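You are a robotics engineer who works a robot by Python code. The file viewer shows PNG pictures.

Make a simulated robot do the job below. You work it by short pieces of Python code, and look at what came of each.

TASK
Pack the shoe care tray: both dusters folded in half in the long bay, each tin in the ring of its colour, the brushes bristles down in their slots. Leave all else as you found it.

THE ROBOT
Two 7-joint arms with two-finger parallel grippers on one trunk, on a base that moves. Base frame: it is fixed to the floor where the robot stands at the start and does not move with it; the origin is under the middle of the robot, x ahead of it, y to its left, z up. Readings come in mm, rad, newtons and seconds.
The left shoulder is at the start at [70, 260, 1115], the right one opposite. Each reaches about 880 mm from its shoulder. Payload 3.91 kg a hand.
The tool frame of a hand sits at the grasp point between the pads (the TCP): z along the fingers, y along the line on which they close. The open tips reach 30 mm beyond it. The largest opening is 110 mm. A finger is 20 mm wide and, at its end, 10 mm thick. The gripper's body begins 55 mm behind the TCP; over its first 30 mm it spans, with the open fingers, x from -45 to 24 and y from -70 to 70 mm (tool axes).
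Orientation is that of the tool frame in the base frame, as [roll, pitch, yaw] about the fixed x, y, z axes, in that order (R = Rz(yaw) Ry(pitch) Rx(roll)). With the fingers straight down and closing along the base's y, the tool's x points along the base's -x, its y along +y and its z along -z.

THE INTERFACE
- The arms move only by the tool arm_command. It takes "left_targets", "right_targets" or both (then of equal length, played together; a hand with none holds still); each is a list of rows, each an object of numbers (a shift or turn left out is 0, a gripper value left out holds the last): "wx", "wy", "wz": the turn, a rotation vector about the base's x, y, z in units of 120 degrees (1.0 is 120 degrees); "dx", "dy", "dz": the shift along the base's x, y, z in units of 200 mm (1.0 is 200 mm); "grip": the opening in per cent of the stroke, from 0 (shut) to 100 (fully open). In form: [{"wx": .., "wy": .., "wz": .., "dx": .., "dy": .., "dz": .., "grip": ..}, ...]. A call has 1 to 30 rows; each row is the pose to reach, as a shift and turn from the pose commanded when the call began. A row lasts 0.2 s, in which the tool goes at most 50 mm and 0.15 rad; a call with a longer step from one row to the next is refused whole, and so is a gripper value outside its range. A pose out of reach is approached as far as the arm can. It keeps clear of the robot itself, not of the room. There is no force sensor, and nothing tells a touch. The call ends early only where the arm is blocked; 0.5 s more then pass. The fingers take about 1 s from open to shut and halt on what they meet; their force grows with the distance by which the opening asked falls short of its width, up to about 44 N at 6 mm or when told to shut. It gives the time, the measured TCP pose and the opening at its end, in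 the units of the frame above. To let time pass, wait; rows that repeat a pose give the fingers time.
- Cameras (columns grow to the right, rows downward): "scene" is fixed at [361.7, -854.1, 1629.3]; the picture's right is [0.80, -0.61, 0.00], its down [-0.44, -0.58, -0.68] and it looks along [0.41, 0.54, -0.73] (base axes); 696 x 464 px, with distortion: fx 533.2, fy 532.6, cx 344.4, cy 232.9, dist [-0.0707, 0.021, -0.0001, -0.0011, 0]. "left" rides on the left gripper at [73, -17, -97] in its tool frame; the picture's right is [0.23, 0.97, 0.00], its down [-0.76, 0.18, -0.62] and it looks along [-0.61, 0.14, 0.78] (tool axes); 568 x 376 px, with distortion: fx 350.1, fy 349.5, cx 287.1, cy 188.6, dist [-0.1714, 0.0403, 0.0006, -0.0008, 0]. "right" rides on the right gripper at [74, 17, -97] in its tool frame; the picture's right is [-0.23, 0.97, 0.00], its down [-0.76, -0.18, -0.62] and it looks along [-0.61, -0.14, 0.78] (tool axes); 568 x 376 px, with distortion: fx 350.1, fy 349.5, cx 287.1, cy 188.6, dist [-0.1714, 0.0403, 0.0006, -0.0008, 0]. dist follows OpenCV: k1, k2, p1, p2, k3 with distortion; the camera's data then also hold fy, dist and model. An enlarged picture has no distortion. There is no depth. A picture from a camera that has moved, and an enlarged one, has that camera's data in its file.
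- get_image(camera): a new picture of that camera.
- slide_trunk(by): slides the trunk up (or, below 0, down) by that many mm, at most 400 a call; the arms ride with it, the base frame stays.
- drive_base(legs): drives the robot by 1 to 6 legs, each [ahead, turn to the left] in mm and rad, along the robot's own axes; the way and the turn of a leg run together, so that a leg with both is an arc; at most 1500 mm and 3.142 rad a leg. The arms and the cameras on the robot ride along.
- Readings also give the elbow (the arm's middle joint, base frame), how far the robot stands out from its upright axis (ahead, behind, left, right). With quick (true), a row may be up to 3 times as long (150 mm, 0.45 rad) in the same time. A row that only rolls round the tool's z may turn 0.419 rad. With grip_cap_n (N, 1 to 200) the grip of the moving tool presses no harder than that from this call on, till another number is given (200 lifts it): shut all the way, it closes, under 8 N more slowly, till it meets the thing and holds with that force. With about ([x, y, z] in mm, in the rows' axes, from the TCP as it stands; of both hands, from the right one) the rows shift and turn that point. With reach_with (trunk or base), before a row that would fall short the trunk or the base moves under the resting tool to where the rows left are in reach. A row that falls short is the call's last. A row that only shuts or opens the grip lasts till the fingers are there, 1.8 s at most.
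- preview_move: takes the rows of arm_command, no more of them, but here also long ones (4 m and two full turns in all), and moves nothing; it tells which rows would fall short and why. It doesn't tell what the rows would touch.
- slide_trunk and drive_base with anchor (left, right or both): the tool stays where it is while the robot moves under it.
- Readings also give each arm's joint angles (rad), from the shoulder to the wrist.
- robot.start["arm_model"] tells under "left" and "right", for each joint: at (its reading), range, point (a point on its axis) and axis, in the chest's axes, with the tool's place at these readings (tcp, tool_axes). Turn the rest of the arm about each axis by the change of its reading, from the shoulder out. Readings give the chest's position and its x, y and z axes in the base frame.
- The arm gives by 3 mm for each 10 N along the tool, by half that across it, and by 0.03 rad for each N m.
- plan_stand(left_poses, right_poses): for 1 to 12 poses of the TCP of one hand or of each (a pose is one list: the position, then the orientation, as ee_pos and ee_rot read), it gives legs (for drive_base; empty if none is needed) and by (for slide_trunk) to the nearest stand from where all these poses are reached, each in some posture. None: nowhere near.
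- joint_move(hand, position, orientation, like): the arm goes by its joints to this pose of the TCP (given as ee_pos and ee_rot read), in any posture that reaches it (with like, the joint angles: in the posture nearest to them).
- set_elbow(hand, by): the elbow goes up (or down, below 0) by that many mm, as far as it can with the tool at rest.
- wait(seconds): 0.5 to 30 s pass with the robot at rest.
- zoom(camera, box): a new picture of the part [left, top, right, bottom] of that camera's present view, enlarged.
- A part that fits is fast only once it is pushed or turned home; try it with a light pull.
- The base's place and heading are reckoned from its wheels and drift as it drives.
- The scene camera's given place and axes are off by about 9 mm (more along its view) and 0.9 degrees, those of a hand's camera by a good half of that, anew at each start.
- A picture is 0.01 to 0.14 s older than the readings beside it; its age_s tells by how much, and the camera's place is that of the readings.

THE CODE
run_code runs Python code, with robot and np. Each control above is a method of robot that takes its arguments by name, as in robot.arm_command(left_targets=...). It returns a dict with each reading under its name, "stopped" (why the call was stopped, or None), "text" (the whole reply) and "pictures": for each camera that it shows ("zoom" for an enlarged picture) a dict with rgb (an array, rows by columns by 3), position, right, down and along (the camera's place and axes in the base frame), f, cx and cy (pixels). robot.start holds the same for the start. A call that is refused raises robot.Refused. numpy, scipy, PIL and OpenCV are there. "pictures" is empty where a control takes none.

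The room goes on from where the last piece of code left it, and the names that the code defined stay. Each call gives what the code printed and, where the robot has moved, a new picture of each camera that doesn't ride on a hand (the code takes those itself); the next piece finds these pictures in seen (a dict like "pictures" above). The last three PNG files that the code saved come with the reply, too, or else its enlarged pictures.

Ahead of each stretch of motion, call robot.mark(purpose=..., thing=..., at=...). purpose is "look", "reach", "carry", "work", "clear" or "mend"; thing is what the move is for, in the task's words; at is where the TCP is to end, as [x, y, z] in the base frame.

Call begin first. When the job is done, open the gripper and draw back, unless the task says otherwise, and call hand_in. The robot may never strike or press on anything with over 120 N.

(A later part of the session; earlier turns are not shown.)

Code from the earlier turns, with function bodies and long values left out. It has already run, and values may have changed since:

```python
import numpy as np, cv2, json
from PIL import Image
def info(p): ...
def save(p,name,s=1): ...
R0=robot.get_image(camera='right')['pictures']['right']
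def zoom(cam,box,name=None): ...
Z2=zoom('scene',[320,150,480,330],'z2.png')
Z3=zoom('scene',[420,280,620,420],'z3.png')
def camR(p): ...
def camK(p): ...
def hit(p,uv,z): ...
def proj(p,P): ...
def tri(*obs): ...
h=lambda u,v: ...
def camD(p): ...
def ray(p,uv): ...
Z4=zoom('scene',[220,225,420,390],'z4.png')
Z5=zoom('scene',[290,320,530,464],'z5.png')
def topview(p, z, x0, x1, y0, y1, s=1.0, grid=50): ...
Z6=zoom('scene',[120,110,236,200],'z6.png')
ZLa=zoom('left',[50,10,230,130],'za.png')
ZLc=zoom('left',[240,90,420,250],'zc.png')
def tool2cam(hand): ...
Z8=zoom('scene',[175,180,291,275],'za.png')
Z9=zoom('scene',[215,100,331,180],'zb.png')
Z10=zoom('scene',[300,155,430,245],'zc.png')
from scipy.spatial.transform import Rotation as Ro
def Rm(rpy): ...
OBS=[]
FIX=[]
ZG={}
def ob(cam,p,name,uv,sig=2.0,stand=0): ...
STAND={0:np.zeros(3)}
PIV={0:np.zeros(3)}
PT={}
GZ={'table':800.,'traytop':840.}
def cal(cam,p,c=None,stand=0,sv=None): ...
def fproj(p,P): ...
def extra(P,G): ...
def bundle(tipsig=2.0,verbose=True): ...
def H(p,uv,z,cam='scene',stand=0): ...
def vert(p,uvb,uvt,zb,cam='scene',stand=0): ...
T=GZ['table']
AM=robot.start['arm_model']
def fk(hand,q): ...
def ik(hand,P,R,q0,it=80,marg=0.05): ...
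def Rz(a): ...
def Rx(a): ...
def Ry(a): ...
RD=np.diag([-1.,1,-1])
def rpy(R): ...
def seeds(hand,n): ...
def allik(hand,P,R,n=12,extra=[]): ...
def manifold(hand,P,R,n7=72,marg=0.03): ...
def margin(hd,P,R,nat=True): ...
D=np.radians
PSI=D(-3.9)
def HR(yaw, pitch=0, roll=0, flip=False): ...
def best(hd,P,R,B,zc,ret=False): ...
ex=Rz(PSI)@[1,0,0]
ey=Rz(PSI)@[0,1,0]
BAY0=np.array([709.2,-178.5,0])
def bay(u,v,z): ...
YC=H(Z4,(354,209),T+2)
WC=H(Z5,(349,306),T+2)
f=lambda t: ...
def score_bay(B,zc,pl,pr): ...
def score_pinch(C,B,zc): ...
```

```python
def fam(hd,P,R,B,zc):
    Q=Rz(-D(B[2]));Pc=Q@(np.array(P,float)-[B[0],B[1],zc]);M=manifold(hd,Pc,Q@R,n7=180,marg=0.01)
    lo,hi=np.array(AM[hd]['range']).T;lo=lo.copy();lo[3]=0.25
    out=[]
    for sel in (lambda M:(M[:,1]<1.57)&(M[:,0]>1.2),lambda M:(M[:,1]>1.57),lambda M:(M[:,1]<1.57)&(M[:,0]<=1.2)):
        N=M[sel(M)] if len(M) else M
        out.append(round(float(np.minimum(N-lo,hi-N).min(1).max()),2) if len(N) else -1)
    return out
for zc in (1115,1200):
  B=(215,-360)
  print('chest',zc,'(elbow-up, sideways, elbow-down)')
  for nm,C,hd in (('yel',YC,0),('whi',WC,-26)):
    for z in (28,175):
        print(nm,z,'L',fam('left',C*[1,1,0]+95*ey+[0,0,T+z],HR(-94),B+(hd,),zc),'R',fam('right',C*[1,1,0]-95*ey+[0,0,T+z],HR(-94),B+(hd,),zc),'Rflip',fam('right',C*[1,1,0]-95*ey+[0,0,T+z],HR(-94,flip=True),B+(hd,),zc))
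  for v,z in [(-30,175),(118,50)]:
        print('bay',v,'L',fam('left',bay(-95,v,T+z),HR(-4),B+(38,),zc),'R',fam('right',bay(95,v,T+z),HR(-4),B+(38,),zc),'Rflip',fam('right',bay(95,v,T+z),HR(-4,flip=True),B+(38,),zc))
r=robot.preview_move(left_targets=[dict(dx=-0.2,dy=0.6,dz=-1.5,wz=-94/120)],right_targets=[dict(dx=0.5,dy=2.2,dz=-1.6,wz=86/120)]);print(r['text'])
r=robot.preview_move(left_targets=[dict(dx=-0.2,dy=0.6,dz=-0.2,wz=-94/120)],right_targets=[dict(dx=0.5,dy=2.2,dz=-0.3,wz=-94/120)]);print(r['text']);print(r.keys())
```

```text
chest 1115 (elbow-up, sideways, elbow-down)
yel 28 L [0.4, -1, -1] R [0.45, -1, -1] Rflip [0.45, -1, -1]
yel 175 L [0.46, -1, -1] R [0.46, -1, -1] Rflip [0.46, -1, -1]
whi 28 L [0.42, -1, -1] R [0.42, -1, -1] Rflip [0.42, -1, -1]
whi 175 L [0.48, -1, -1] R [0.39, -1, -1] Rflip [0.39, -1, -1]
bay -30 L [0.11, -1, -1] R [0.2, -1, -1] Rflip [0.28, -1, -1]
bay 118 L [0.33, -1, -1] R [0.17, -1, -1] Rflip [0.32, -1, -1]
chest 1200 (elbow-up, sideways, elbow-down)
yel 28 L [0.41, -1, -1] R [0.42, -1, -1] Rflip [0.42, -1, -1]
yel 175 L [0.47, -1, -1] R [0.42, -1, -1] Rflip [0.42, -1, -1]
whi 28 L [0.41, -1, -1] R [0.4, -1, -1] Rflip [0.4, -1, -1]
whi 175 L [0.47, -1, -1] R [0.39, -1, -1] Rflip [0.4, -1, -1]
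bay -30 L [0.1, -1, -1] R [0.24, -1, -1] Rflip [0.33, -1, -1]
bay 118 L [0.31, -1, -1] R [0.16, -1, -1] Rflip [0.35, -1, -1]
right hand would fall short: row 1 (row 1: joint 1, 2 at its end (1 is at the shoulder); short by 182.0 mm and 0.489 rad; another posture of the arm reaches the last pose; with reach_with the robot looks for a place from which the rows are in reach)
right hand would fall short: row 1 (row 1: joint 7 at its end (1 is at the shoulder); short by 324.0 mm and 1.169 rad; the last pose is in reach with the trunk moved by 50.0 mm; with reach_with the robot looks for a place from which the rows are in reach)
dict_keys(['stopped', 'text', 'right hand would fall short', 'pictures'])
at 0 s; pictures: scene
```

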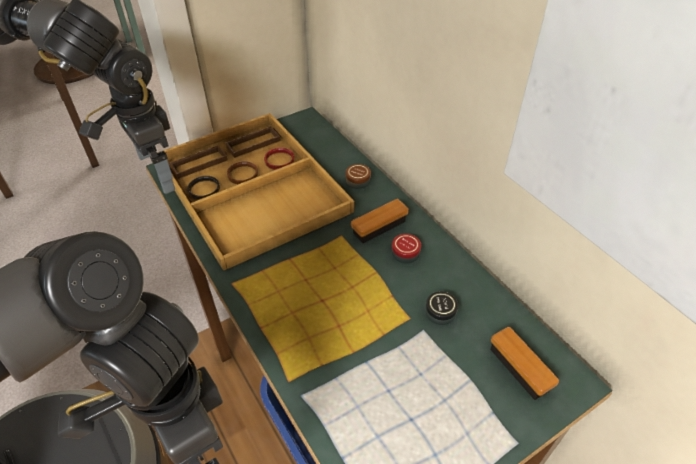

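```python
def up(hd,P,R,B,zc=1114.5,n7=120):
    Q=Rz(-D(B[2]));Pc=Q@(np.array(P,float)-[B[0],B[1],zc]);M=manifold(hd,Pc,Q@R,n7=n7,marg=0.01)
    if len(M): M=M[(M[:,1]<1.57)&(M[:,0]>1.0)&(M[:,5]>-0.8)]
    if not len(M): return -1,None
    lo,hi=np.array(AM[hd]['range']).T;lo=lo.copy();lo[3]=0.25
    m=np.minimum(M-lo,hi-M).min(1);i=m.argmax();return round(float(m[i]),2),M[i]
B=(215,-360)
for nm,hd,P,R,hdg in [('yel','left',YC+95*ey+[0,0,28],HR(-94),0),('yel','right',YC-95*ey+[0,0,28],HR(-94,flip=True),0)]+[('bay%d'%v,hd,bay(u,v,T+z),HR(-4,flip=fl),hdg) for hdg in (30,36) for v,z in [(-30,175),(118,50)] for hd,u,fl in [('left',-95,False),('right',95,True)]]:
    m,q=up(hd,P,R,B+(hdg,));print(nm,hd,hdg,m,q,None if q is None else fk(hd,q)[2][3].round(0))
OBJ=dict(tinB=(926,-120),tinR=(870,-349),tinK=(828,-494),br1=(872,-254),br2=(853,-650),ringR=(819,42),ringB=(726,50),ringK=(632,55),slot2=(802,136),slot1=(663,146))
for hd in ('left','right'):
  for fl in (False,True):
    for pitch in (0,25):
      print(hd,'flip',fl,'pitch',pitch)
      for n,(x,y) in OBJ.items():
        yaw=-4 if n!='br2' else (-94 if hd=='left' else 86)
        r=[(hdg,up(hd,(x,y,T+42),HR(yaw,pitch if n!='br2' else 0,flip=fl),B+(hdg,),n7=50)[0]) for hdg in range(-45,76,15)]
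        print('    ',n,[x for x in r if x[1]>0])
```

```text
yel left 0 0.41 [ 1.97  0.23 -2.07  1.97 -1.06  0.21  1.63] [421. 318. 132.]
yel right 0 0.37 [ 2.07  0.1  -2.2   1.99 -0.87  0.24  1.89] [ 412. -273.  164.]
bay-30 left 30 0.16 [ 2.21 -0.14 -1.79  1.68 -1.18  0.6   2.84] [371. 178. 216.]
bay-30 right 30 0.33 [ 2.23  0.21 -2.24  1.48 -1.13  0.68  0.23] [ 379. -314.  214.]
bay118 left 30 0.38 [ 1.98  0.1  -2.05  1.72 -1.08  0.33  2.59] [424. 270. 136.]
bay118 right 30 0.15 [ 1.83 -0.25 -2.41  0.71 -1.1   0.83  0.08] [ 425. -147.   71.]
bay-30 left 36 0.15 [ 2.15 -0.25 -1.7   1.53 -1.31  0.57  2.69] [372. 137. 194.]
bay-30 right 36 0.28 [ 2.25  0.37 -2.22  1.61 -1.19  0.61  0.28] [ 363. -374.  213.]
bay118 left 36 0.35 [ 1.95 -0.03 -2.    1.59 -1.12  0.37  2.49] [426. 221. 126.]
bay118 right 36 0.29 [ 1.86 -0.02 -2.23  0.95 -1.18  0.61  0.13] [ 437. -228.   90.]
left flip False pitch 0
     tinB [(-45, 0.13), (-30, 0.25), (-15, 0.29)]
     tinR [(-45, 0.29), (-30, 0.15), (-15, 0.21), (0, 0.08)]
     tinK [(-45, 0.06), (-30, 0.01), (-15, 0.13)]
     br1 [(-45, 0.13), (-30, 0.25), (-15, 0.25), (0, 0.3)]
     br2 [(-45, 0.25)]
     ringR [(-45, 0.38), (-30, 0.26), (-15, 0.05), (0, 0.22), (15, 0.2)]
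     ringB [(-45, 0.37), (-30, 0.36), (-15, 0.25), (0, 0.18), (15, 0.35), (30, 0.29)]
     ringK [(-30, 0.14), (0, 0.25), (15, 0.07), (30, 0.31), (45, 0.25)]
     slot2 [(-45, 0.38), (-30, 0.39), (-15, 0.2), (0, 0.19), (15, 0.18)]
     slot1 [(-45, 0.41), (-30, 0.39), (-15, 0.49), (0, 0.25), (15, 0.17), (30, 0.25), (45, 0.03)]
left flip False pitch 25
     tinB [(-45, 0.19), (-30, 0.16), (-15, 0.36), (0, 0.43), (15, 0.36)]
     tinR [(-45, 0.14), (-30, 0.01), (-15, 0.01), (0, 0.23)]
     tinK [(-45, 0.22), (-30, 0.21), (-15, 0.13), (0, 0.01)]
     br1 [(-30, 0.13), (-15, 0.02), (0, 0.25), (15, 0.24)]
     br2 [(-45, 0.25)]
     ringR [(-45, 0.33), (-30, 0.41), (-15, 0.26), (0, 0.41), (15, 0.43), (30, 0.46)]
     ringB [(0, 0.25), (15, 0.38), (30, 0.5), (45, 0.34)]
     ringK [(0, 0.09), (30, 0.44), (45, 0.48), (60, 0.24)]
     slot2 [(-45, 0.17), (-30, 0.47), (-15, 0.38), (0, 0.45), (15, 0.5), (30, 0.5)]
     slot1 [(-30, 0.21), (-15, 0.28), (0, 0.2), (15, 0.35), (30, 0.52), (45, 0.57), (60, 0.1)]
left flip True pitch 0
     tinB [(-45, 0.57), (-30, 0.47), (-15, 0.3)]
     tinR [(-45, 0.34), (-30, 0.26), (-15, 0.33), (0, 0.08)]
     tinK [(-45, 0.3), (-30, 0.34), (-15, 0.24)]
     br1 [(-45, 0.47), (-30, 0.27), (-15, 0.28), (0, 0.26)]
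     br2 [(-45, 0.24)]
     ringR [(-45, 0.61), (-30, 0.56), (-15, 0.4), (0, 0.28), (15, 0.22)]
     ringB [(-45, 0.16), (-30, 0.39), (-15, 0.47), (0, 0.23), (15, 0.27), (30, 0.26)]
     ringK [(-30, 0.13), (0, 0.11), (15, 0.21), (30, 0.28), (45, 0.23)]
     slot2 [(-45, 0.44), (-30, 0.66), (-15, 0.47), (0, 0.31), (15, 0.2)]
     slot1 [(-45, 0.25), (-30, 0.47), (-15, 0.48), (0, 0.33), (15, 0.27), (30, 0.28), (45, 0.03)]
left flip True pitch 25
     tinB [(-45, 0.5), (-30, 0.47), (-15, 0.29), (0, 0.44), (15, 0.35)]
     tinR [(-30, 0.03), (-15, 0.34), (0, 0.36)]
     tinK [(-45, 0.06), (-30, 0.21), (-15, 0.28), (0, 0.01)]
     br1 [(-30, 0.26), (-15, 0.33), (0, 0.44), (15, 0.24)]
     br2 [(-45, 0.24)]
     ringR [(-45, 0.13), (-30, 0.44), (-15, 0.45), (0, 0.32), (15, 0.51), (30, 0.47)]
     ringB [(-15, 0.25), (0, 0.09), (15, 0.52), (30, 0.57), (45, 0.34)]
     ringK [(0, 0.11), (15, 0.33), (30, 0.54), (45, 0.55), (60, 0.23)]
     slot2 [(-45, 0.15), (-30, 0.55), (-15, 0.45), (0, 0.39), (15, 0.54), (30, 0.54)]
     slot1 [(-30, 0.11), (0, 0.18), (15, 0.48), (30, 0.44), (45, 0.54), (60, 0.1)]
right flip False pitch 0
     tinB [(45, 0.23), (60, 0.38), (75, 0.42)]
     tinR [(0, 0.01), (15, 0.13), (30, 0.11), (45, 0.34), (60, 0.25), (75, 0.01)]
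     tinK [(-15, 0.05), (0, 0.22), (15, 0.02), (30, 0.25), (45, 0.01), (75, 0.03)]
     br1 [(15, 0.15), (30, 0.06), (45, 0.17), (60, 0.36), (75, 0.38)]
     br2 [(-15, 0.08), (0, 0.3), (15, 0.29), (30, 0.4), (45, 0.55), (60, 0.36), (75, 0.13)]
     ringR [(60, 0.22), (75, 0.33)]
     ringB [(45, 0.25), (60, 0.24), (75, 0.15)]
     ringK [(45, 0.25), (60, 0.35), (75, 0.34)]
     slot2 [(75, 0.28)]
     slot1 [(60, 0.31), (75, 0.26)]
right flip False pitch 25
     tinB [(30, 0.12), (45, 0.13), (60, 0.18), (75, 0.42)]
     tinR [(0, 0.13), (15, 0.08), (30, 0.13), (45, 0.15), (60, 0.17), (75, 0.01)]
     tinK [(-15, 0.25), (0, 0.01), (15, 0.01), (60, 0.01), (75, 0.03)]
     br1 [(15, 0.13), (30, 0.15), (45, 0.07), (60, 0.18)]
     br2 [(-15, 0.08), (0, 0.3), (15, 0.29), (30, 0.4), (45, 0.55), (60, 0.36), (75, 0.13)]
     ringR [(45, 0.13), (60, 0.19), (75, 0.14)]
     ringB [(45, 0.18), (60, 0.1), (75, 0.08)]
     ringK [(45, 0.05), (60, 0.11), (75, 0.16)]
     slot2 [(60, 0.12), (75, 0.17)]
     slot1 [(60, 0.17), (75, 0.11)]
right flip True pitch 0
     tinB [(45, 0.25), (60, 0.32), (75, 0.47)]
     tinR [(0, 0.01), (15, 0.33), (30, 0.17), (45, 0.31), (60, 0.45), (75, 0.37)]
     tinK [(-15, 0.05), (0, 0.36), (15, 0.25), (30, 0.23), (45, 0.36), (60, 0.28)]
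     br1 [(15, 0.22), (30, 0.27), (45, 0.24), (60, 0.36), (75, 0.43)]
     br2 [(-15, 0.09), (0, 0.27), (15, 0.31), (30, 0.45), (45, 0.57), (60, 0.47), (75, 0.26)]
     ringR [(60, 0.23), (75, 0.39)]
     ringB [(45, 0.28), (60, 0.28), (75, 0.23)]
     ringK [(45, 0.24), (60, 0.28), (75, 0.19)]
     slot2 [(75, 0.32)]
     slot1 [(60, 0.27), (75, 0.2)]
right flip True pitch 25
     tinB [(30, 0.29), (45, 0.22), (60, 0.22), (75, 0.47)]
     tinR [(0, 0.27), (15, 0.27), (30, 0.3), (45, 0.06), (75, 0.1)]
     tinK [(-15, 0.32), (0, 0.39), (15, 0.04), (45, 0.08), (60, 0.02)]
     br1 [(15, 0.28), (30, 0.26), (60, 0.11)]
     br2 [(-15, 0.09), (0, 0.27), (15, 0.31), (30, 0.45), (45, 0.57), (60, 0.47), (75, 0.26)]
     ringR [(45, 0.17), (60, 0.19), (75, 0.13)]
     ringB [(45, 0.16), (60, 0.19)]
     ringK [(45, 0.03), (60, 0.21), (75, 0.08)]
     slot2 [(60, 0.13), (75, 0.17)]
     slot1 [(60, 0.15), (75, 0.18)]
at 0 s; pictures: none, as the robot has not moved
```

```python
from scipy.interpolate import PchipInterpolator
np.set_printoptions(precision=1,suppress=True)
LAST=dict(robot.start);CMD={};GR={'left':100.,'right':100.}
def upd(r):
    for k,v in r.items():
        if k not in ('pictures','text'): LAST[k]=v
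def meas(hd): return np.array(LAST[hd+'_ee_pos'],float),Rm(LAST[hd+'_ee_rot'])
def sync(*hs):
    for hd in hs or ('left','right'): CMD[hd]=meas(hd)
sync()
def status():
    for hd in ('left','right'):
        p,R=meas(hd);print(hd,p,'err',p-CMD[hd][0],'rot err',np.degrees(Ro.from_matrix(R@CMD[hd][1].T).as_rotvec()),'gap',LAST[hd+'_finger_gap'],'q',np.round(LAST[hd+'_joint angles'],2).tolist())
    print('t',LAST['time_s'],'base',LAST['robot x, y, heading'],'chest',LAST['chest position'],'stopped',LAST['stopped'])
def plan(W,v=38,w=0.125,n=None,ease=True):
    # W: {hand:[(pos,R,gap_mm or None),...]}, the same number of waypoints for each hand
    X={};seg=None
    for hd,L in W.items():
        p0,R0_=CMD[hd];g=GR[hd];rows=[np.r_[0,0,0,0,0,0,g]]
        for p,R,gap in L:
            if gap is not None: g=gap/1.1
            rv=Ro.from_matrix(R@R0_.T).as_rotvec();prev=rows[-1][3:6];a=np.linalg.norm(rv)
            if a>1e-6:
                alt=rv*(a-2*np.pi)/a
                if np.linalg.norm(alt-prev)<np.linalg.norm(rv-prev): rv=alt
            rows.append(np.r_[np.array(p,float)-p0,rv,g])
        X[hd]=np.array(rows);d=np.diff(X[hd],axis=0)
        s=np.maximum.reduce([np.linalg.norm(d[:,:3],axis=1)/v,np.linalg.norm(d[:,3:6],axis=1)/w,np.abs(d[:,6])/25,np.full(len(d),0.3)])
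        seg=s if seg is None else np.maximum(seg,s)
    t=np.r_[0,np.cumsum(seg)];N=n or max(2,int(np.ceil(t[-1]+(2 if ease else 0))))
    while True:
        u=np.arange(1,N+1)/N
        if ease:
            a=min(0.5,2.0/N);u=np.where(u<a,u*u/(2*a),np.where(u>1-a,1-a-(1-u)**2/(2*a),u-a/2))/(1-a)
        Y={hd:PchipInterpolator(t,X[hd])(u*t[-1]) for hd in X};ok=True
        for y in Y.values():
            z=np.r_[np.zeros((1,7)),y];Rr=Ro.from_rotvec(z[:,3:6])
            if np.linalg.norm(np.diff(z[:,:3],axis=0),axis=1).max()>49 or (Rr[1:]*Rr[:-1].inv()).magnitude().max()>0.147: ok=False
        if ok: return Y
        N+=1
def torows(y): return [dict(dx=float(r[0]/200),dy=float(r[1]/200),dz=float(r[2]/200),wx=float(r[3]/D(120)),wy=float(r[4]/D(120)),wz=float(r[5]/D(120)),grip=float(np.clip(r[6],0,100))) for r in y]
def prev(W,**k):
    Y=plan(W,**k);N=len(next(iter(Y.values())));idx=np.unique(np.linspace(0,N-1,min(N,30)).round().astype(int))
    r=robot.preview_move(**{hd+'_targets':torows(y[idx]) for hd,y in Y.items()});print('rows',N,r['text']);return r
def go(W,hold=0,cap=None,check=True,**k):
    Y=plan(W,**k);Y={hd:np.r_[y,np.repeat(y[-1:],hold,0)] for hd,y in Y.items()};N=len(next(iter(Y.values())));assert N<=30,N
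    a={hd+'_targets':torows(y) for hd,y in Y.items()}
    if check:
        r=robot.preview_move(**a)
        if any('fall short' in k_ and v_ and 'none' not in str(v_).lower()[:6] for k_,v_ in r.items()): print('NOT RUN:',r['text']);raise RuntimeError('preview')
    if cap: a['grip_cap_n']=cap
    r=robot.arm_command(**a);upd(r)
    for hd,y in Y.items():
        CMD[hd]=(CMD[hd][0]+y[-1,:3],Ro.from_rotvec(y[-1,3:6]).as_matrix()@CMD[hd][1]);GR[hd]=y[-1,6]
    if r['stopped']: print('STOPPED',r['text'])
    return r
def pic(cam): return robot.get_image(camera=cam)['pictures'][cam]
ym=[H(Z4,uv,T+2) for uv in [(267,92),(310,151),(354,209),(400,281),(440,353)]];print(np.array(ym))
wm=[H(Z5,uv,T+2) for uv in [(220,139),(283,220),(349,306),(419,410)]];print(np.array(wm))
B1=np.array([215.,-360,0])
W={'left':[(np.array([464,110,1040.]),HR(-94),52)]}
r=prev(W);print(r.keys())
```

```text
[[ 680.2 -225.5  846.9]
 [ 675.4 -288.2  846.9]
 [ 671.9 -346.4  846.9]
 [ 663.5 -410.1  846.9]
 [ 652.9 -466.7  846.9]]
[[ 659.9 -495.   846.9]
 [ 657.1 -556.   846.9]
 [ 654.  -615.4  846.9]
 [ 646.6 -678.1  846.9]]
rows 16 every row is in reach
dict_keys(['stopped', 'text', 'every row is in reach', 'pictures'])
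at 0 s; pictures: scene
```

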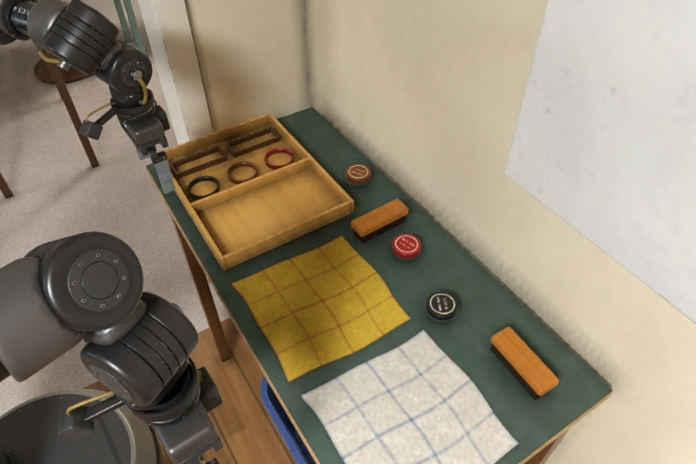

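```python
robot.mark(purpose='reach',thing='yellow duster',at=[678,-251,873])
go({'left':[(np.array([463,109,1040.]),HR(-96),52)]});status()
L1=pic('left');save(L1,'l1.png',2);TL1=meas('left')
Z12=zoom('scene',[60,60,230,230],'zb.png')
```

```text
left [ 463.5  110.9 1039.5] err [ 0.5  1.9 -0.5] rot err [-0.1 -0.2  0.2] gap 55.9 q [2.35, 0.25, -2.05, 1.93, -1.05, 0.62, 1.56]
right [ 365.  -549.  1058.7] err [-0.1  0.1  0.1] rot err [0. 0. 0.] gap 109.9 q [-0.09, 2.18, 0.16, 1.9, -1.4, 0.58, 2.03]
t 4.0 base [-0.0, 2.5, 0.0] chest [-0.4, -0.7, 1114.2] stopped None
at 4 s; pictures: scene, l1.png, zb.png
```

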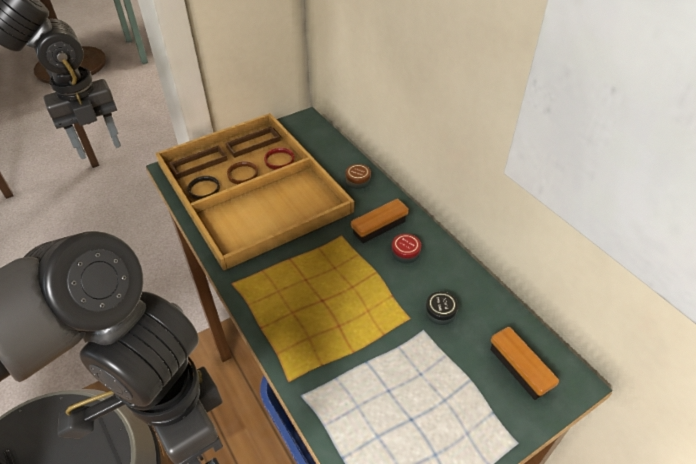

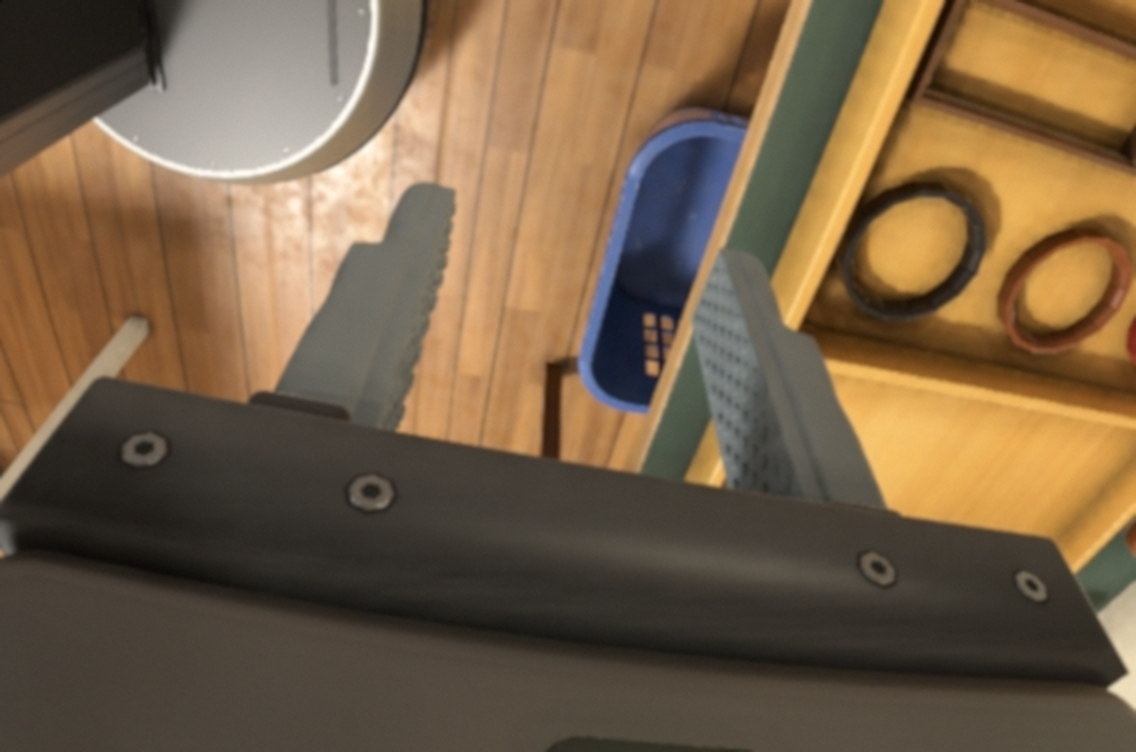

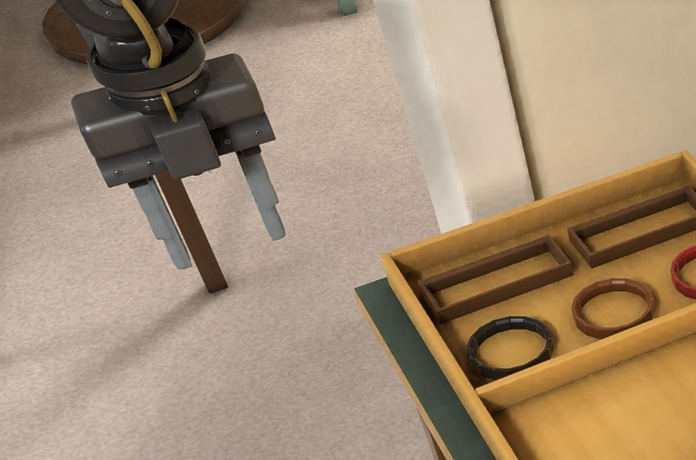

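```python
print('leg foot',H(L1,h(140,322),0,'left'),H(L1,h(556,365),0,'left'))
print(vert(L1,h(140,322),h(0,490),0,'left'))
print('basket',[H(L1,h(u,v),z,'left') for z in (200,) for u,v in [(580,365),(625,170)]])
print('base',[H(L1,h(u,v),z,'left') for z in (50,) for u,v in [(428,30),(340,160)]])
print('R0 things',[H(R0,h(u,v),0,'right') for u,v in [(45,112),(30,325)]])
ZLf=zoom('left',[0,60,200,300],'za.png');ZRf=zoom('right',[0,0,120,200],'zb.png')
Image.fromarray(topview(cal('left',L1),0,-700,900,-1500,200,0.6,100)).save('top.png')
```

```text
leg foot [-357.3 -716.     0. ] [ 530.4 -717.7    0. ]
(array([-357.3, -716. ,    0. ]), array([-369.1, -705.1,  485.9]))
basket [array([ 557.1, -553.6,  200. ]), array([ 572.1, -194.9,  200. ])]
base [array([264.3, -69.9,  50. ]), array([ 122.4, -293.6,   50. ])]
R0 things [array([  378.7, -1543.4,     0. ]), array([  773.8, -1903. ,     0. ])]
at 4 s; pictures: za.png, zb.png, top.png
```

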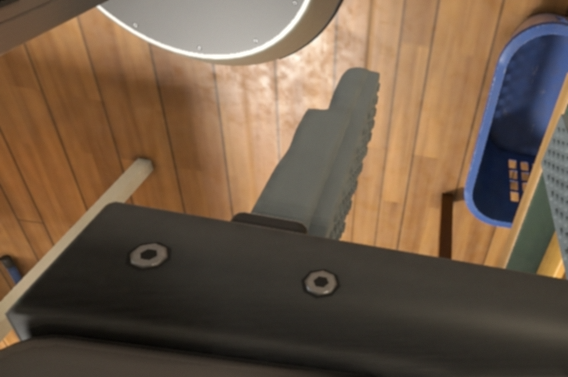

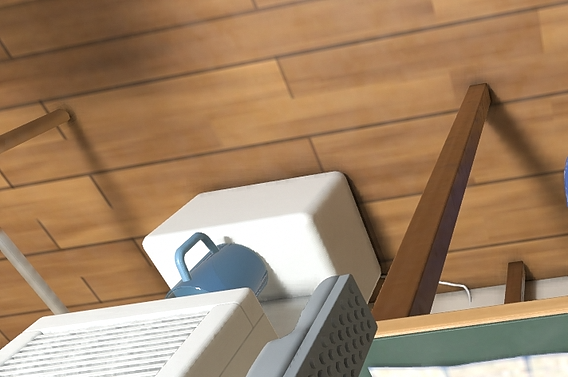

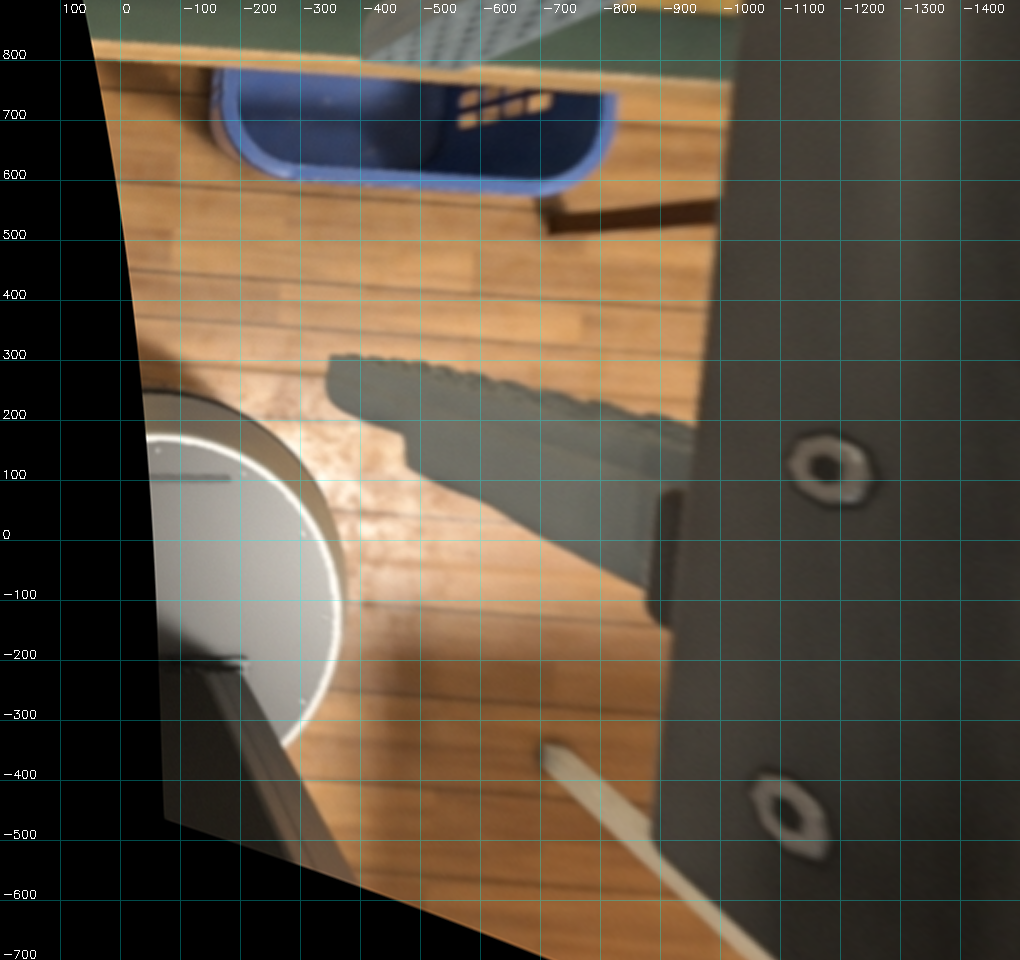

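```python
PR=np.array([443,-81,1040.]);RR=HR(-96,flip=True)
m,q=up('right',PR,RR,(0,0,0));print(m,q.round(2).tolist())
q0=np.array(LAST['right_joint angles'])
for s in np.linspace(0,1,9):
    p,R,pts,_=fk('right',q0+(q-q0)*s);print(p+[0,0,1114],pts[3]+[0,0,1114])
robot.mark(purpose='reach',thing='yellow duster',at=[658,-441,873])
r=robot.joint_move(hand='right',position=PR.tolist(),orientation=rpy(RR),like=q.tolist());upd(r);CMD['right']=(PR,RR);status();print(r['text'])
```

```text
0.5 [2.39, 0.18, -2.05, 1.96, -0.97, 0.63, 1.89]
[ 364.1 -548.2 1058.4] [ 119.1 -568.3 1330. ]
[ 347.2 -550.6 1002.4] [  71.4 -615.9 1246. ]
[ 371.2 -498.7  949.8] [  80.3 -637.4 1152.8]
[ 416.5 -406.2  929.7] [ 140.9 -631.5 1083.3]
[ 452.8 -294.8  945.9] [ 231.3 -599.5 1062.1]
[ 461.6 -189.1  979.4] [ 320.1 -544.8 1097.3]
[ 448.3 -110.9 1006.9] [ 377.5 -472.5 1178.8]
[ 435.6  -74.  1021.2] [ 384.5 -388.5 1282.8]
[ 443.   -80.9 1039.6] [ 337.9 -298.9 1379.9]
left [ 463.4  110.5 1039.9] err [ 0.4  1.5 -0.1] rot err [-0.  -0.   0.2] gap 52.1 q [2.35, 0.25, -2.04, 1.93, -1.06, 0.62, 1.56]
right [ 443.5  -80.5 1040.6] err [0.5 0.5 0.6] rot err [-0.1  0.2  0.1] gap 109.9 q [2.37, 0.18, -2.02, 1.96, -1.0, 0.63, 1.88]
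t 9.3 base [-0.0, 2.5, 0.0] chest [-0.2, -0.4, 1114.2] stopped None
time_s: 9.3
left_ee_pos: [463.4, 110.5, 1039.9]
left_ee_rot: [3.141, 0.0, 1.469]
left_finger_gap: 52.1
left_joint angles: [2.353, 0.246, -2.042, 1.927, -1.059, 0.618, 1.56]
left_elbow: [343.6, 323.4, 1366.2]
right_ee_pos: [443.5, -80.5, 1040.6]
right_ee_rot: [3.138, -0.002, -1.673]
right_finger_gap: 109.9
right_joint angles: [2.372, 0.183, -2.023, 1.955, -1.002, 0.627, 1.876]
right_elbow: [343.4, -302.6, 1376.6]
trunk travel left (down, up): [-625.0, 315.0]
robot x, y, heading: [-0.0, 2.5, 0.0]
stands out: [521.0, 284.0, 394.0, 374.0]
chest position: [-0.2, -0.4, 1114.2]
chest axes: [[1.0, 0.0, -0.0003], [0.0, 1.0, -0.0001], [0.0003, 0.0001, 1.0]]
at 9 s; pictures: scene
```

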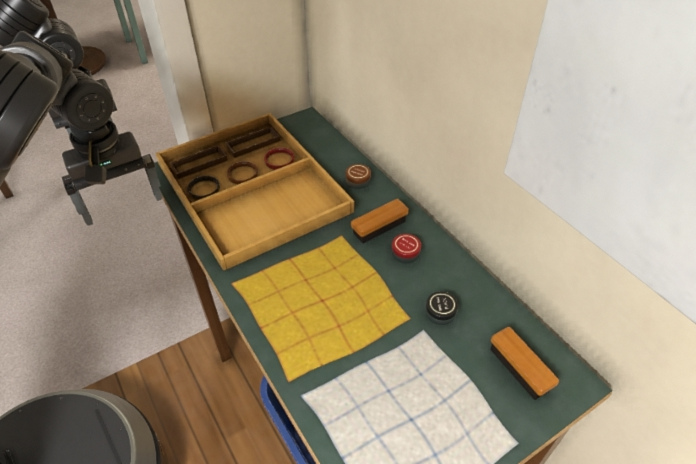

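```python
S1=pic('scene');R1=pic('right');TR1=meas('right');TL1=meas('left')
ZRg=zoom('right',[0,0,290,240],'za.png');ZLg=zoom('left',[370,0,568,220],'zb.png');Z13=zoom('scene',[50,120,200,240],'zc.png')
print(info(ZRg))
```

```text
{'position': [417.4, -154.0, 1138.2], 'right': [-0.9449, 0.3275, 0.0019], 'down': [0.2576, 0.7394, 0.622], 'along': [0.2023, 0.5882, -0.783], 'f': 466.1, 'cx': 452.9, 'cy': 299.0, 'age_s': 0.026}
at 9 s; pictures: za.png, zb.png, zc.png
```

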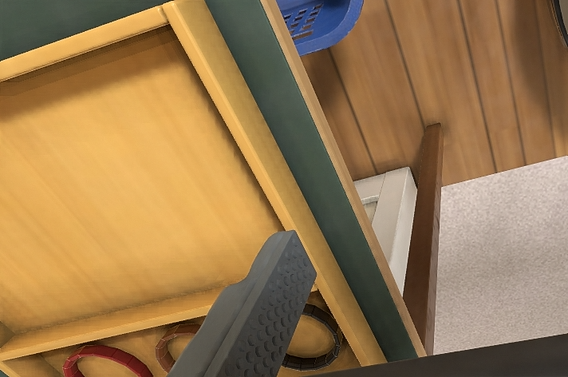

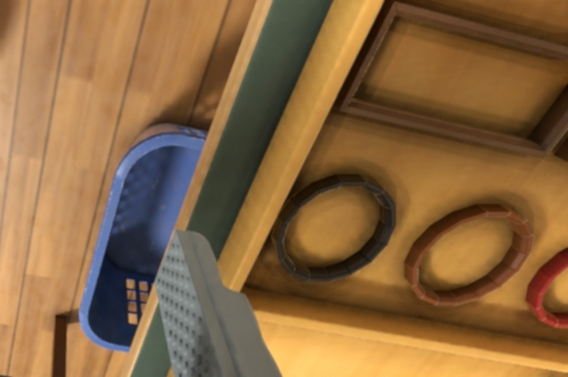

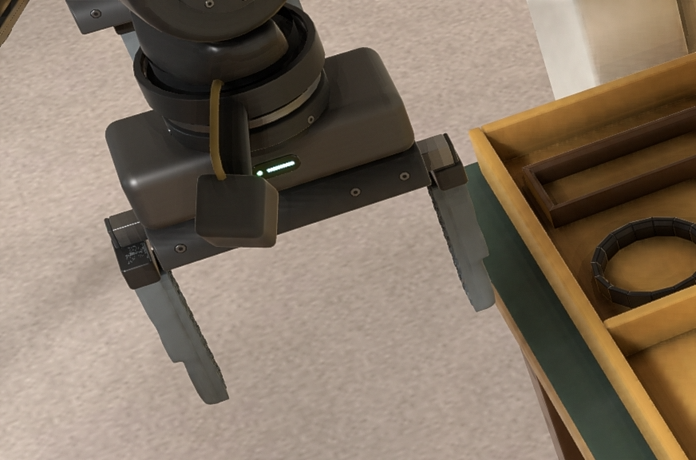

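```python
OBS[:]=[o for o in OBS if not(o[2]=='s1FR' and o[0]=='left')]
ob('left',ZLc,'s1FR',(369,349),3)
ob('left',ZLg,'s1NR',(339,108));ob('left',ZLg,'s1NL',(394,1),3);ob('left',ZLg,'s1FR',(548,153),3)
ob('scene',Z6,'s1NR',(345,325),3);ob('scene',Z6,'s1NL',(307,269),3);ob('scene',Z6,'s1FL',(557,183),3)
ob('left',ZLg,'ringK',(338,231),3);ob('left',ZLg,'ringB',(471,257),3);ob('scene',Z9,'ringB',(175,406),3);ob('scene',Z9,'ringR',(386,328),3)
for n,uv in zip(['s2NL','s2FL','s2FR','s2NR'],[(79,245),(339,153),(390,207),(127,303)]): ob('scene',Z9,n,uv,3)
for n in ['s1NR','s1NL','s1FR','s1FL','s2NL','s2FL','s2FR','s2NR']: ZG[n]=('slottop',0,0.5)
for n in ['ringK','ringB','ringR']: ZG[n]=('ringtop',0,0.5)
GZ['slottop']=866;GZ['ringtop']=862
ob('right',ZRg,'tNRi',(168,24),3);ob('scene',Z8,'tNRi',(302,366),4);ob('left',ZLa,'tNRi',(181,167),3);ZG['tNRi']=('traytop',0,1)
def fixauto(cam,p,TT,sx,g,uv,sig):
    c=cal(cam,p);best_=min((np.linalg.norm(fproj(c,TT[0]+TT[1]@np.array([sx*10,s*g,31.]))-uv),s) for s in (1,-1));print('fix dist',round(best_[0],1));FIX.append((cam,p,TT,(sx,best_[1]*g),uv,sig))
fixauto('scene',Z13,TR1,1,55,(229,399),3);fixauto('scene',Z13,TR1,1,55,(473,311),3)
fixauto('scene',Z12,TL1,-1,26.5,(192,266),3);fixauto('scene',Z12,TL1,-1,26.5,(272,241),3)
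bundle()
```

```text
fix dist 10.8
fix dist 8.2
fix dist 4.7
fix dist 6.8
cost 18.7 n 195 tip [32.5  9.8] {'ringtop': (np.float64(862.3), np.float64(2.8)), 'slottop': (np.float64(866.4), np.float64(2.8)), 'table': (np.float64(844.2), np.float64(2.6)), 'traytop': (np.float64(878.1), np.float64(2.6))}
scene [ -0.8 -13.8   3. ] [0.45, -1.28, -0.34]
left [-4.4  2.9 -1.7] [-0.26, 0.44, -0.23]
right [-0.6  4.5 -5.5] [0.39, -0.06, -0.45]
fix [[0.2, 0.6], [-0.3, 0.2], [-0.1, -0.9], [-0.5, 0.0], [0.4, -0.5], [-0.1, 0.5], [0.2, 0.2], [-0.4, 0.1], [0.8, 0.5], [0.6, 0.2], [0.3, -0.8], [-0.3, -1.5], [-0.5, -0.9], [0.8, -0.5], [-1.1, 0.0]]
ringB [723.8  50.  862.3] [1.5 1.6 2.8]
ringK [630.   55.8 862.2] [1.1 1.2 2.8]
ringR [817.5  42.3 862.3] [2.1 2.7 2.8]
s1FL [722.7 164.5 866.4] [2.  2.9 2.8]
s1FR [720.5 117.4 866.3] [1.4 1.4 2.8]
s1NL [600.2 173.4 866.5] [1.3 1.2 2.8]
s1NR [596.9 125.5 866.5] [1.1 1.1 2.8]
s2FL [862.2 154.2 866.4] [2.4 3.  2.8]
s2FR [859.5 107.1 866.4] [2.3 2.9 2.8]
s2NL [740.8 163.5 866.4] [1.9 2.7 2.8]
s2NR [738.3 116.1 866.4] [1.9 2.6 2.8]
tFLt [882.2 190.7 878. ] [2.4 3.8 2.6]
tFRb [ 856.2 -194.7  844.1] [2.6 2.1 2.7]
tFRt [ 856.2 -194.6  878.1] [2.6 2.  2.6]
tNRb [ 559.6 -173.8  844.3] [1.1 1.  2.6]
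tNRi [ 566.8 -167.3  878. ] [1.1 1.  2.6]
tNRt [ 559.6 -173.9  878.1] [1.1 1.  2.6]
tabFL [1011.3  196.1  844.1] [3.1 3.4 2.7]
tabFR [ 943.  -775.9  844.2] [4.9 3.4 2.7]
tabNL [558.8 228.7 844.2] [1.2 2.6 2.7]
wFL [ 776.4 -504.6  846.2] [3.3 2.5 3.6]
wFR [ 755.8 -741.7  846.2] [3.7 2.9 3.6]
wNL [ 536.3 -480.9  847.6] [2.  1.7 3.5]
wNR [ 515.8 -718.   846.2] [2.9 2.9 3.6]
yFL [ 794.5 -235.3  846.2] [3.  3.1 3.6]
yFR [ 773.7 -472.6  846.2] [3.2 2.5 3.6]
yNL [ 555.7 -210.4  845.5] [1.2 1.2 2.7]
yNR [ 533.4 -449.2  846.7] [2.  1.8 3.4]
y_11 [ 618.  -278.7  845.4] [1.6 1.5 2.8]
y_12 [ 674.  -286.8  845. ] [1.8 1.6 2.8]
y_l1 [ 618.9 -218.4  846. ] [1.5 1.4 2.8]
y_l2 [ 677.6 -224.7  845.4] [1.8 1.5 2.9]
y_n1 [ 557.9 -271.3  845.7] [1.4 1.5 2.8]
at 9 s; pictures: none, as the robot has not moved
```

```python
def drive(legs,**k):
    r=robot.drive_base(legs=legs,**k);upd(r);sync()
    if r['stopped']: print('STOPPED',r['text'])
    return r
robot.mark(purpose='reach',thing='yellow duster',at=[676,-250,873])
a=np.arctan2(-360,213);r=drive([[0,float(a)],[float(np.hypot(213,360)),0],[0,float(-a)]]);status()
L2=pic('left');R2=pic('right');S2=pic('scene');TL2=meas('left');TR2=meas('right');save(L2,'l.png',2);save(R2,'r.png',2)
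```

```text
left [ 679.4 -250.8 1041.6] err [0. 0. 0.] rot err [0. 0. 0.] gap 52.1 q [2.35, 0.25, -2.04, 1.93, -1.06, 0.62, 1.56]
right [ 659.7 -443.7 1039.1] err [0. 0. 0.] rot err [0. 0. 0.] gap 109.9 q [2.37, 0.18, -2.02, 1.96, -1.0, 0.63, 1.87]
t 17.3 base [216.4, -362.8, -0.001] chest [216.8, -362.9, 1114.7] stopped None
at 17 s; pictures: scene, l.png, r.png
```

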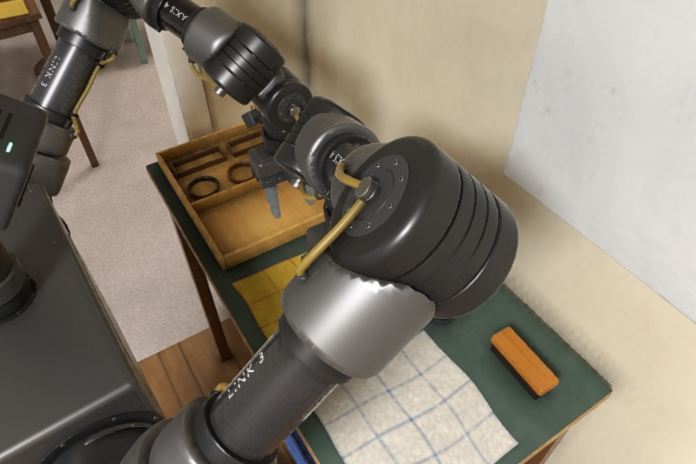

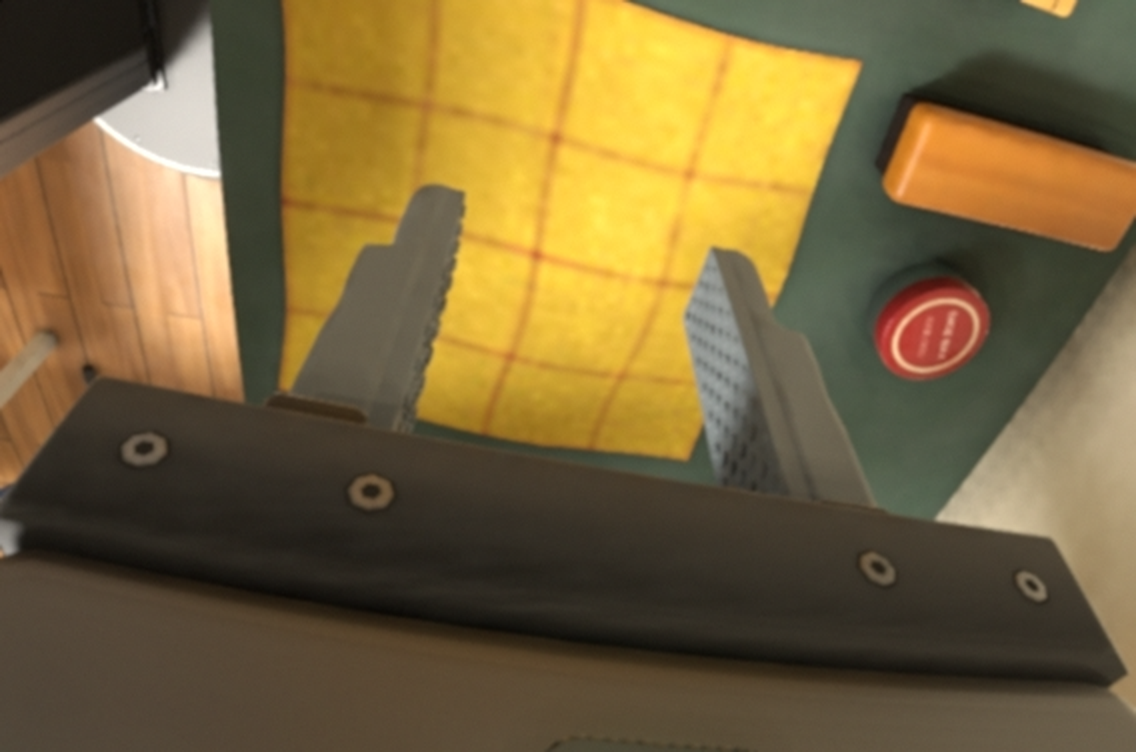

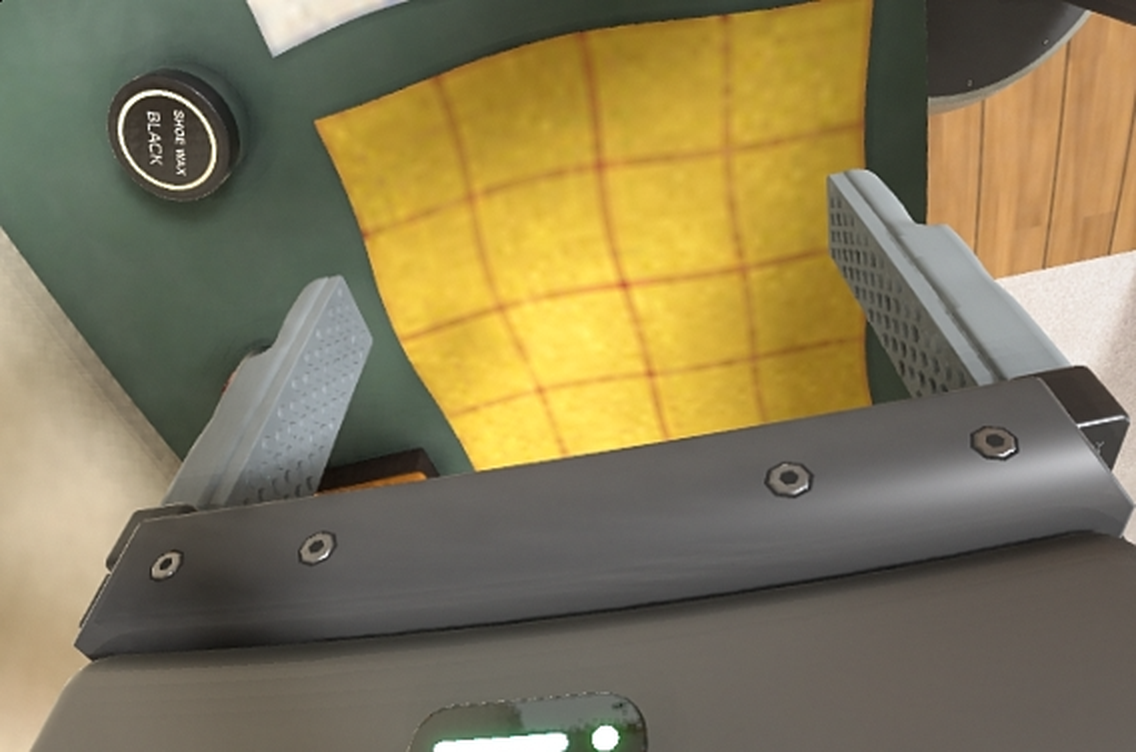

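```python
alias={(0,0):'yNL',(0,4):'yFL',(4,0):'yNR',(4,4):'yFR',(0,1):'y_l1',(0,2):'y_l2',(1,1):'y_11',(1,2):'y_12',(1,0):'y_n1'}
yn=lambda i,j:alias.get((i,j),'y_%d%d'%(i,j))
STAND[1]=np.zeros(3);PIV[1]=np.array([216.,-363,0])
SG=[[(104,161),(190,125),(267,92),(345,63),(408,29)],[(149,219),(234,182),(310,151),(389,119),(453,83)],[(185,286),(270,241),(354,209),(439,171),(503,129)],[(230,357),(316,314),(400,281),(481,238),(549,197)],[(261,436),(354,389),(440,353),(525,304),(599,259)]]
for i in range(5):
    for j in range(5):
        if (i,j) not in alias: ob('scene',Z4,yn(i,j),SG[i][j],2)
        ZG[yn(i,j)]=('table',1.5,1.5)
for (i,j),uv in {(1,0):(287,83),(1,1):(428,105),(1,2):(556,138),(1,3):(692,175),(1,4):(812,193),(2,0):(283,202),(2,2):(538,256),(2,3):(671,284),(3,0):(286,312),(3,2):(510,358),(3,3):(622,375),(4,2):(486,433),(4,3):(593,448),(4,4):(689,461),(0,3):(730,37),(0,4):(861,62)}.items(): ob('left',L2,yn(i,j),h(*uv),1.0,1)
for (i,j),uv in {(4,4):(315,122),(4,3):(437,75),(4,2):(584,32),(4,1):(726,15),(3,4):(365,237),(3,3):(472,197),(3,2):(599,165),(3,1):(730,150),(3,0):(863,124),(2,4):(402,341),(2,3):(500,307),(2,2):(625,285),(2,1):(742,267),(1,4):(449,416),(1,3):(541,389),(1,2):(651,374),(1,1):(756,356),(1,0):(866,337)}.items(): ob('right',R2,yn(i,j),h(*uv),1.0,1)
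ob('right',R2,'wFL',h(274,57),1,1)
ob('scene',Z3,'tinK',(91,76),2);ob('right',R2,'tinK',h(167,139),1,1);ob('scene',Z2,'tinR',(364,240),2);ob('left',L2,'tinR',h(936,334),1,1);ob('scene',Z10,'tinB',(312,87),2)
for n in ('tinK','tinR','tinB'): ZG[n]=('tintop',0,1.0)
GZ['tintop']=872
bundle(verbose=False)
for i in range(5): print([PT[yn(i,j)] for j in range(5)])
print({n:PT[n] for n in ('tinK','tinR','tinB')})
print('leg',H(L2,h(45,340),0,'left',1),H(L2,h(90,372),0,'left',1))
```

```text
cost 34.8 n 329 tip [32.6  9.8] {'ringtop': (np.float64(860.7), np.float64(2.7)), 'slottop': (np.float64(864.7), np.float64(2.7)), 'table': (np.float64(844.6), np.float64(2.5)), 'tintop': (np.float64(871.2), np.float64(3.1)), 'traytop': (np.float64(878.5), np.float64(2.5))}
scene [ -1.8 -15.7   3.4] [0.32, -1.23, -0.38]
left [-3.4  3.6 -1.5] [0.04, 0.12, -0.33]
right [ 0.1  4.3 -6. ] [0.31, -0.31, -0.43]
stand 1 [ 0.8 -0.2] -0.59
[array([ 554.8, -211.6,  846.1]), array([ 618.1, -219.7,  846.4]), array([ 676.6, -226. ,  846. ]), array([ 737.5, -235.9,  846.1]), array([ 794.4, -236. ,  846.2])]
[array([ 557. , -273.7,  846.2]), array([ 617. , -280.1,  845.8]), array([ 672.9, -288.1,  846. ]), array([ 734. , -297.2,  845.7]), array([ 790.5, -297. ,  846.2])]
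[array([ 549.5, -331.4,  846. ]), array([ 612.3, -336.2,  845.7]), array([ 670.2, -346.5,  846.3]), array([ 734.9, -354.2,  845.6]), array([ 791. , -352.4,  846.1])]
[array([ 545.4, -392.5,  847. ]), array([ 605.4, -397.8,  845.8]), array([ 662. , -409.5,  845.9]), array([ 722.5, -414.1,  845.6]), array([ 779.5, -414. ,  845.8])]
[array([ 533.4, -449.9,  846.7]), array([ 594. , -454.8,  846.1]), array([ 650.6, -466. ,  845.6]), array([ 714.1, -470.3,  845.6]), array([ 772.9, -472.3,  846.5])]
{'tinK': array([ 825.6, -494.8,  871.2]), 'tinR': array([ 868. , -349.1,  871.1]), 'tinB': array([ 923.4, -120.3,  871.2])}
leg [ -394.8 -1125.6     0. ] [ -307.9 -1205.8     0. ]
at 17 s; pictures: none, as the robot has not moved
```

```python
def odo(P,s):
    sv=STAND[s];return Rz(-sv[2])@(np.array(P,float)-PIV[s]-[sv[0],sv[1],0])+PIV[s]
def odoR(R,s): return Rz(-STAND[s][2])@R
def atz(P,z): return np.array([P[0],P[1],z],float)
YL=odo([675.1,-251,0],1);YR=odo([655.6,-441.5,0],1);RL=odoR(HR(-95),1);RR=odoR(HR(-98,flip=True),1);print(YL,YR)
robot.mark(purpose='reach',thing='yellow duster',at=atz(YL,876).tolist())
go({'left':[(atz(YL,892),RL,52)],'right':[(atz(YR,892),RR,52)]},v=30);status()
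L3=pic('left');R3=pic('right');save(L3,'l.png',2);save(R3,'r.png',2)
```

```text
[ 673.1 -246.1    0. ] [ 655.6 -436.8    0. ]
left [ 671.3 -246.8  891.3] err [-1.8 -0.7 -0.7] rot err [-0.1  0.1  0.1] gap 52.1 q [2.05, 0.22, -2.13, 2.03, -0.98, 0.24, 1.66]
right [ 655.4 -436.6  891.6] err [-0.2  0.2 -0.4] rot err [-0.   0.2 -0.1] gap 52.3 q [2.07, 0.12, -2.12, 2.02, -0.94, 0.26, 1.98]
t 19.1 base [216.4, -362.8, -0.003] chest [216.8, -362.4, 1115.0] stopped None
at 19 s; pictures: scene, l.png, r.png
```

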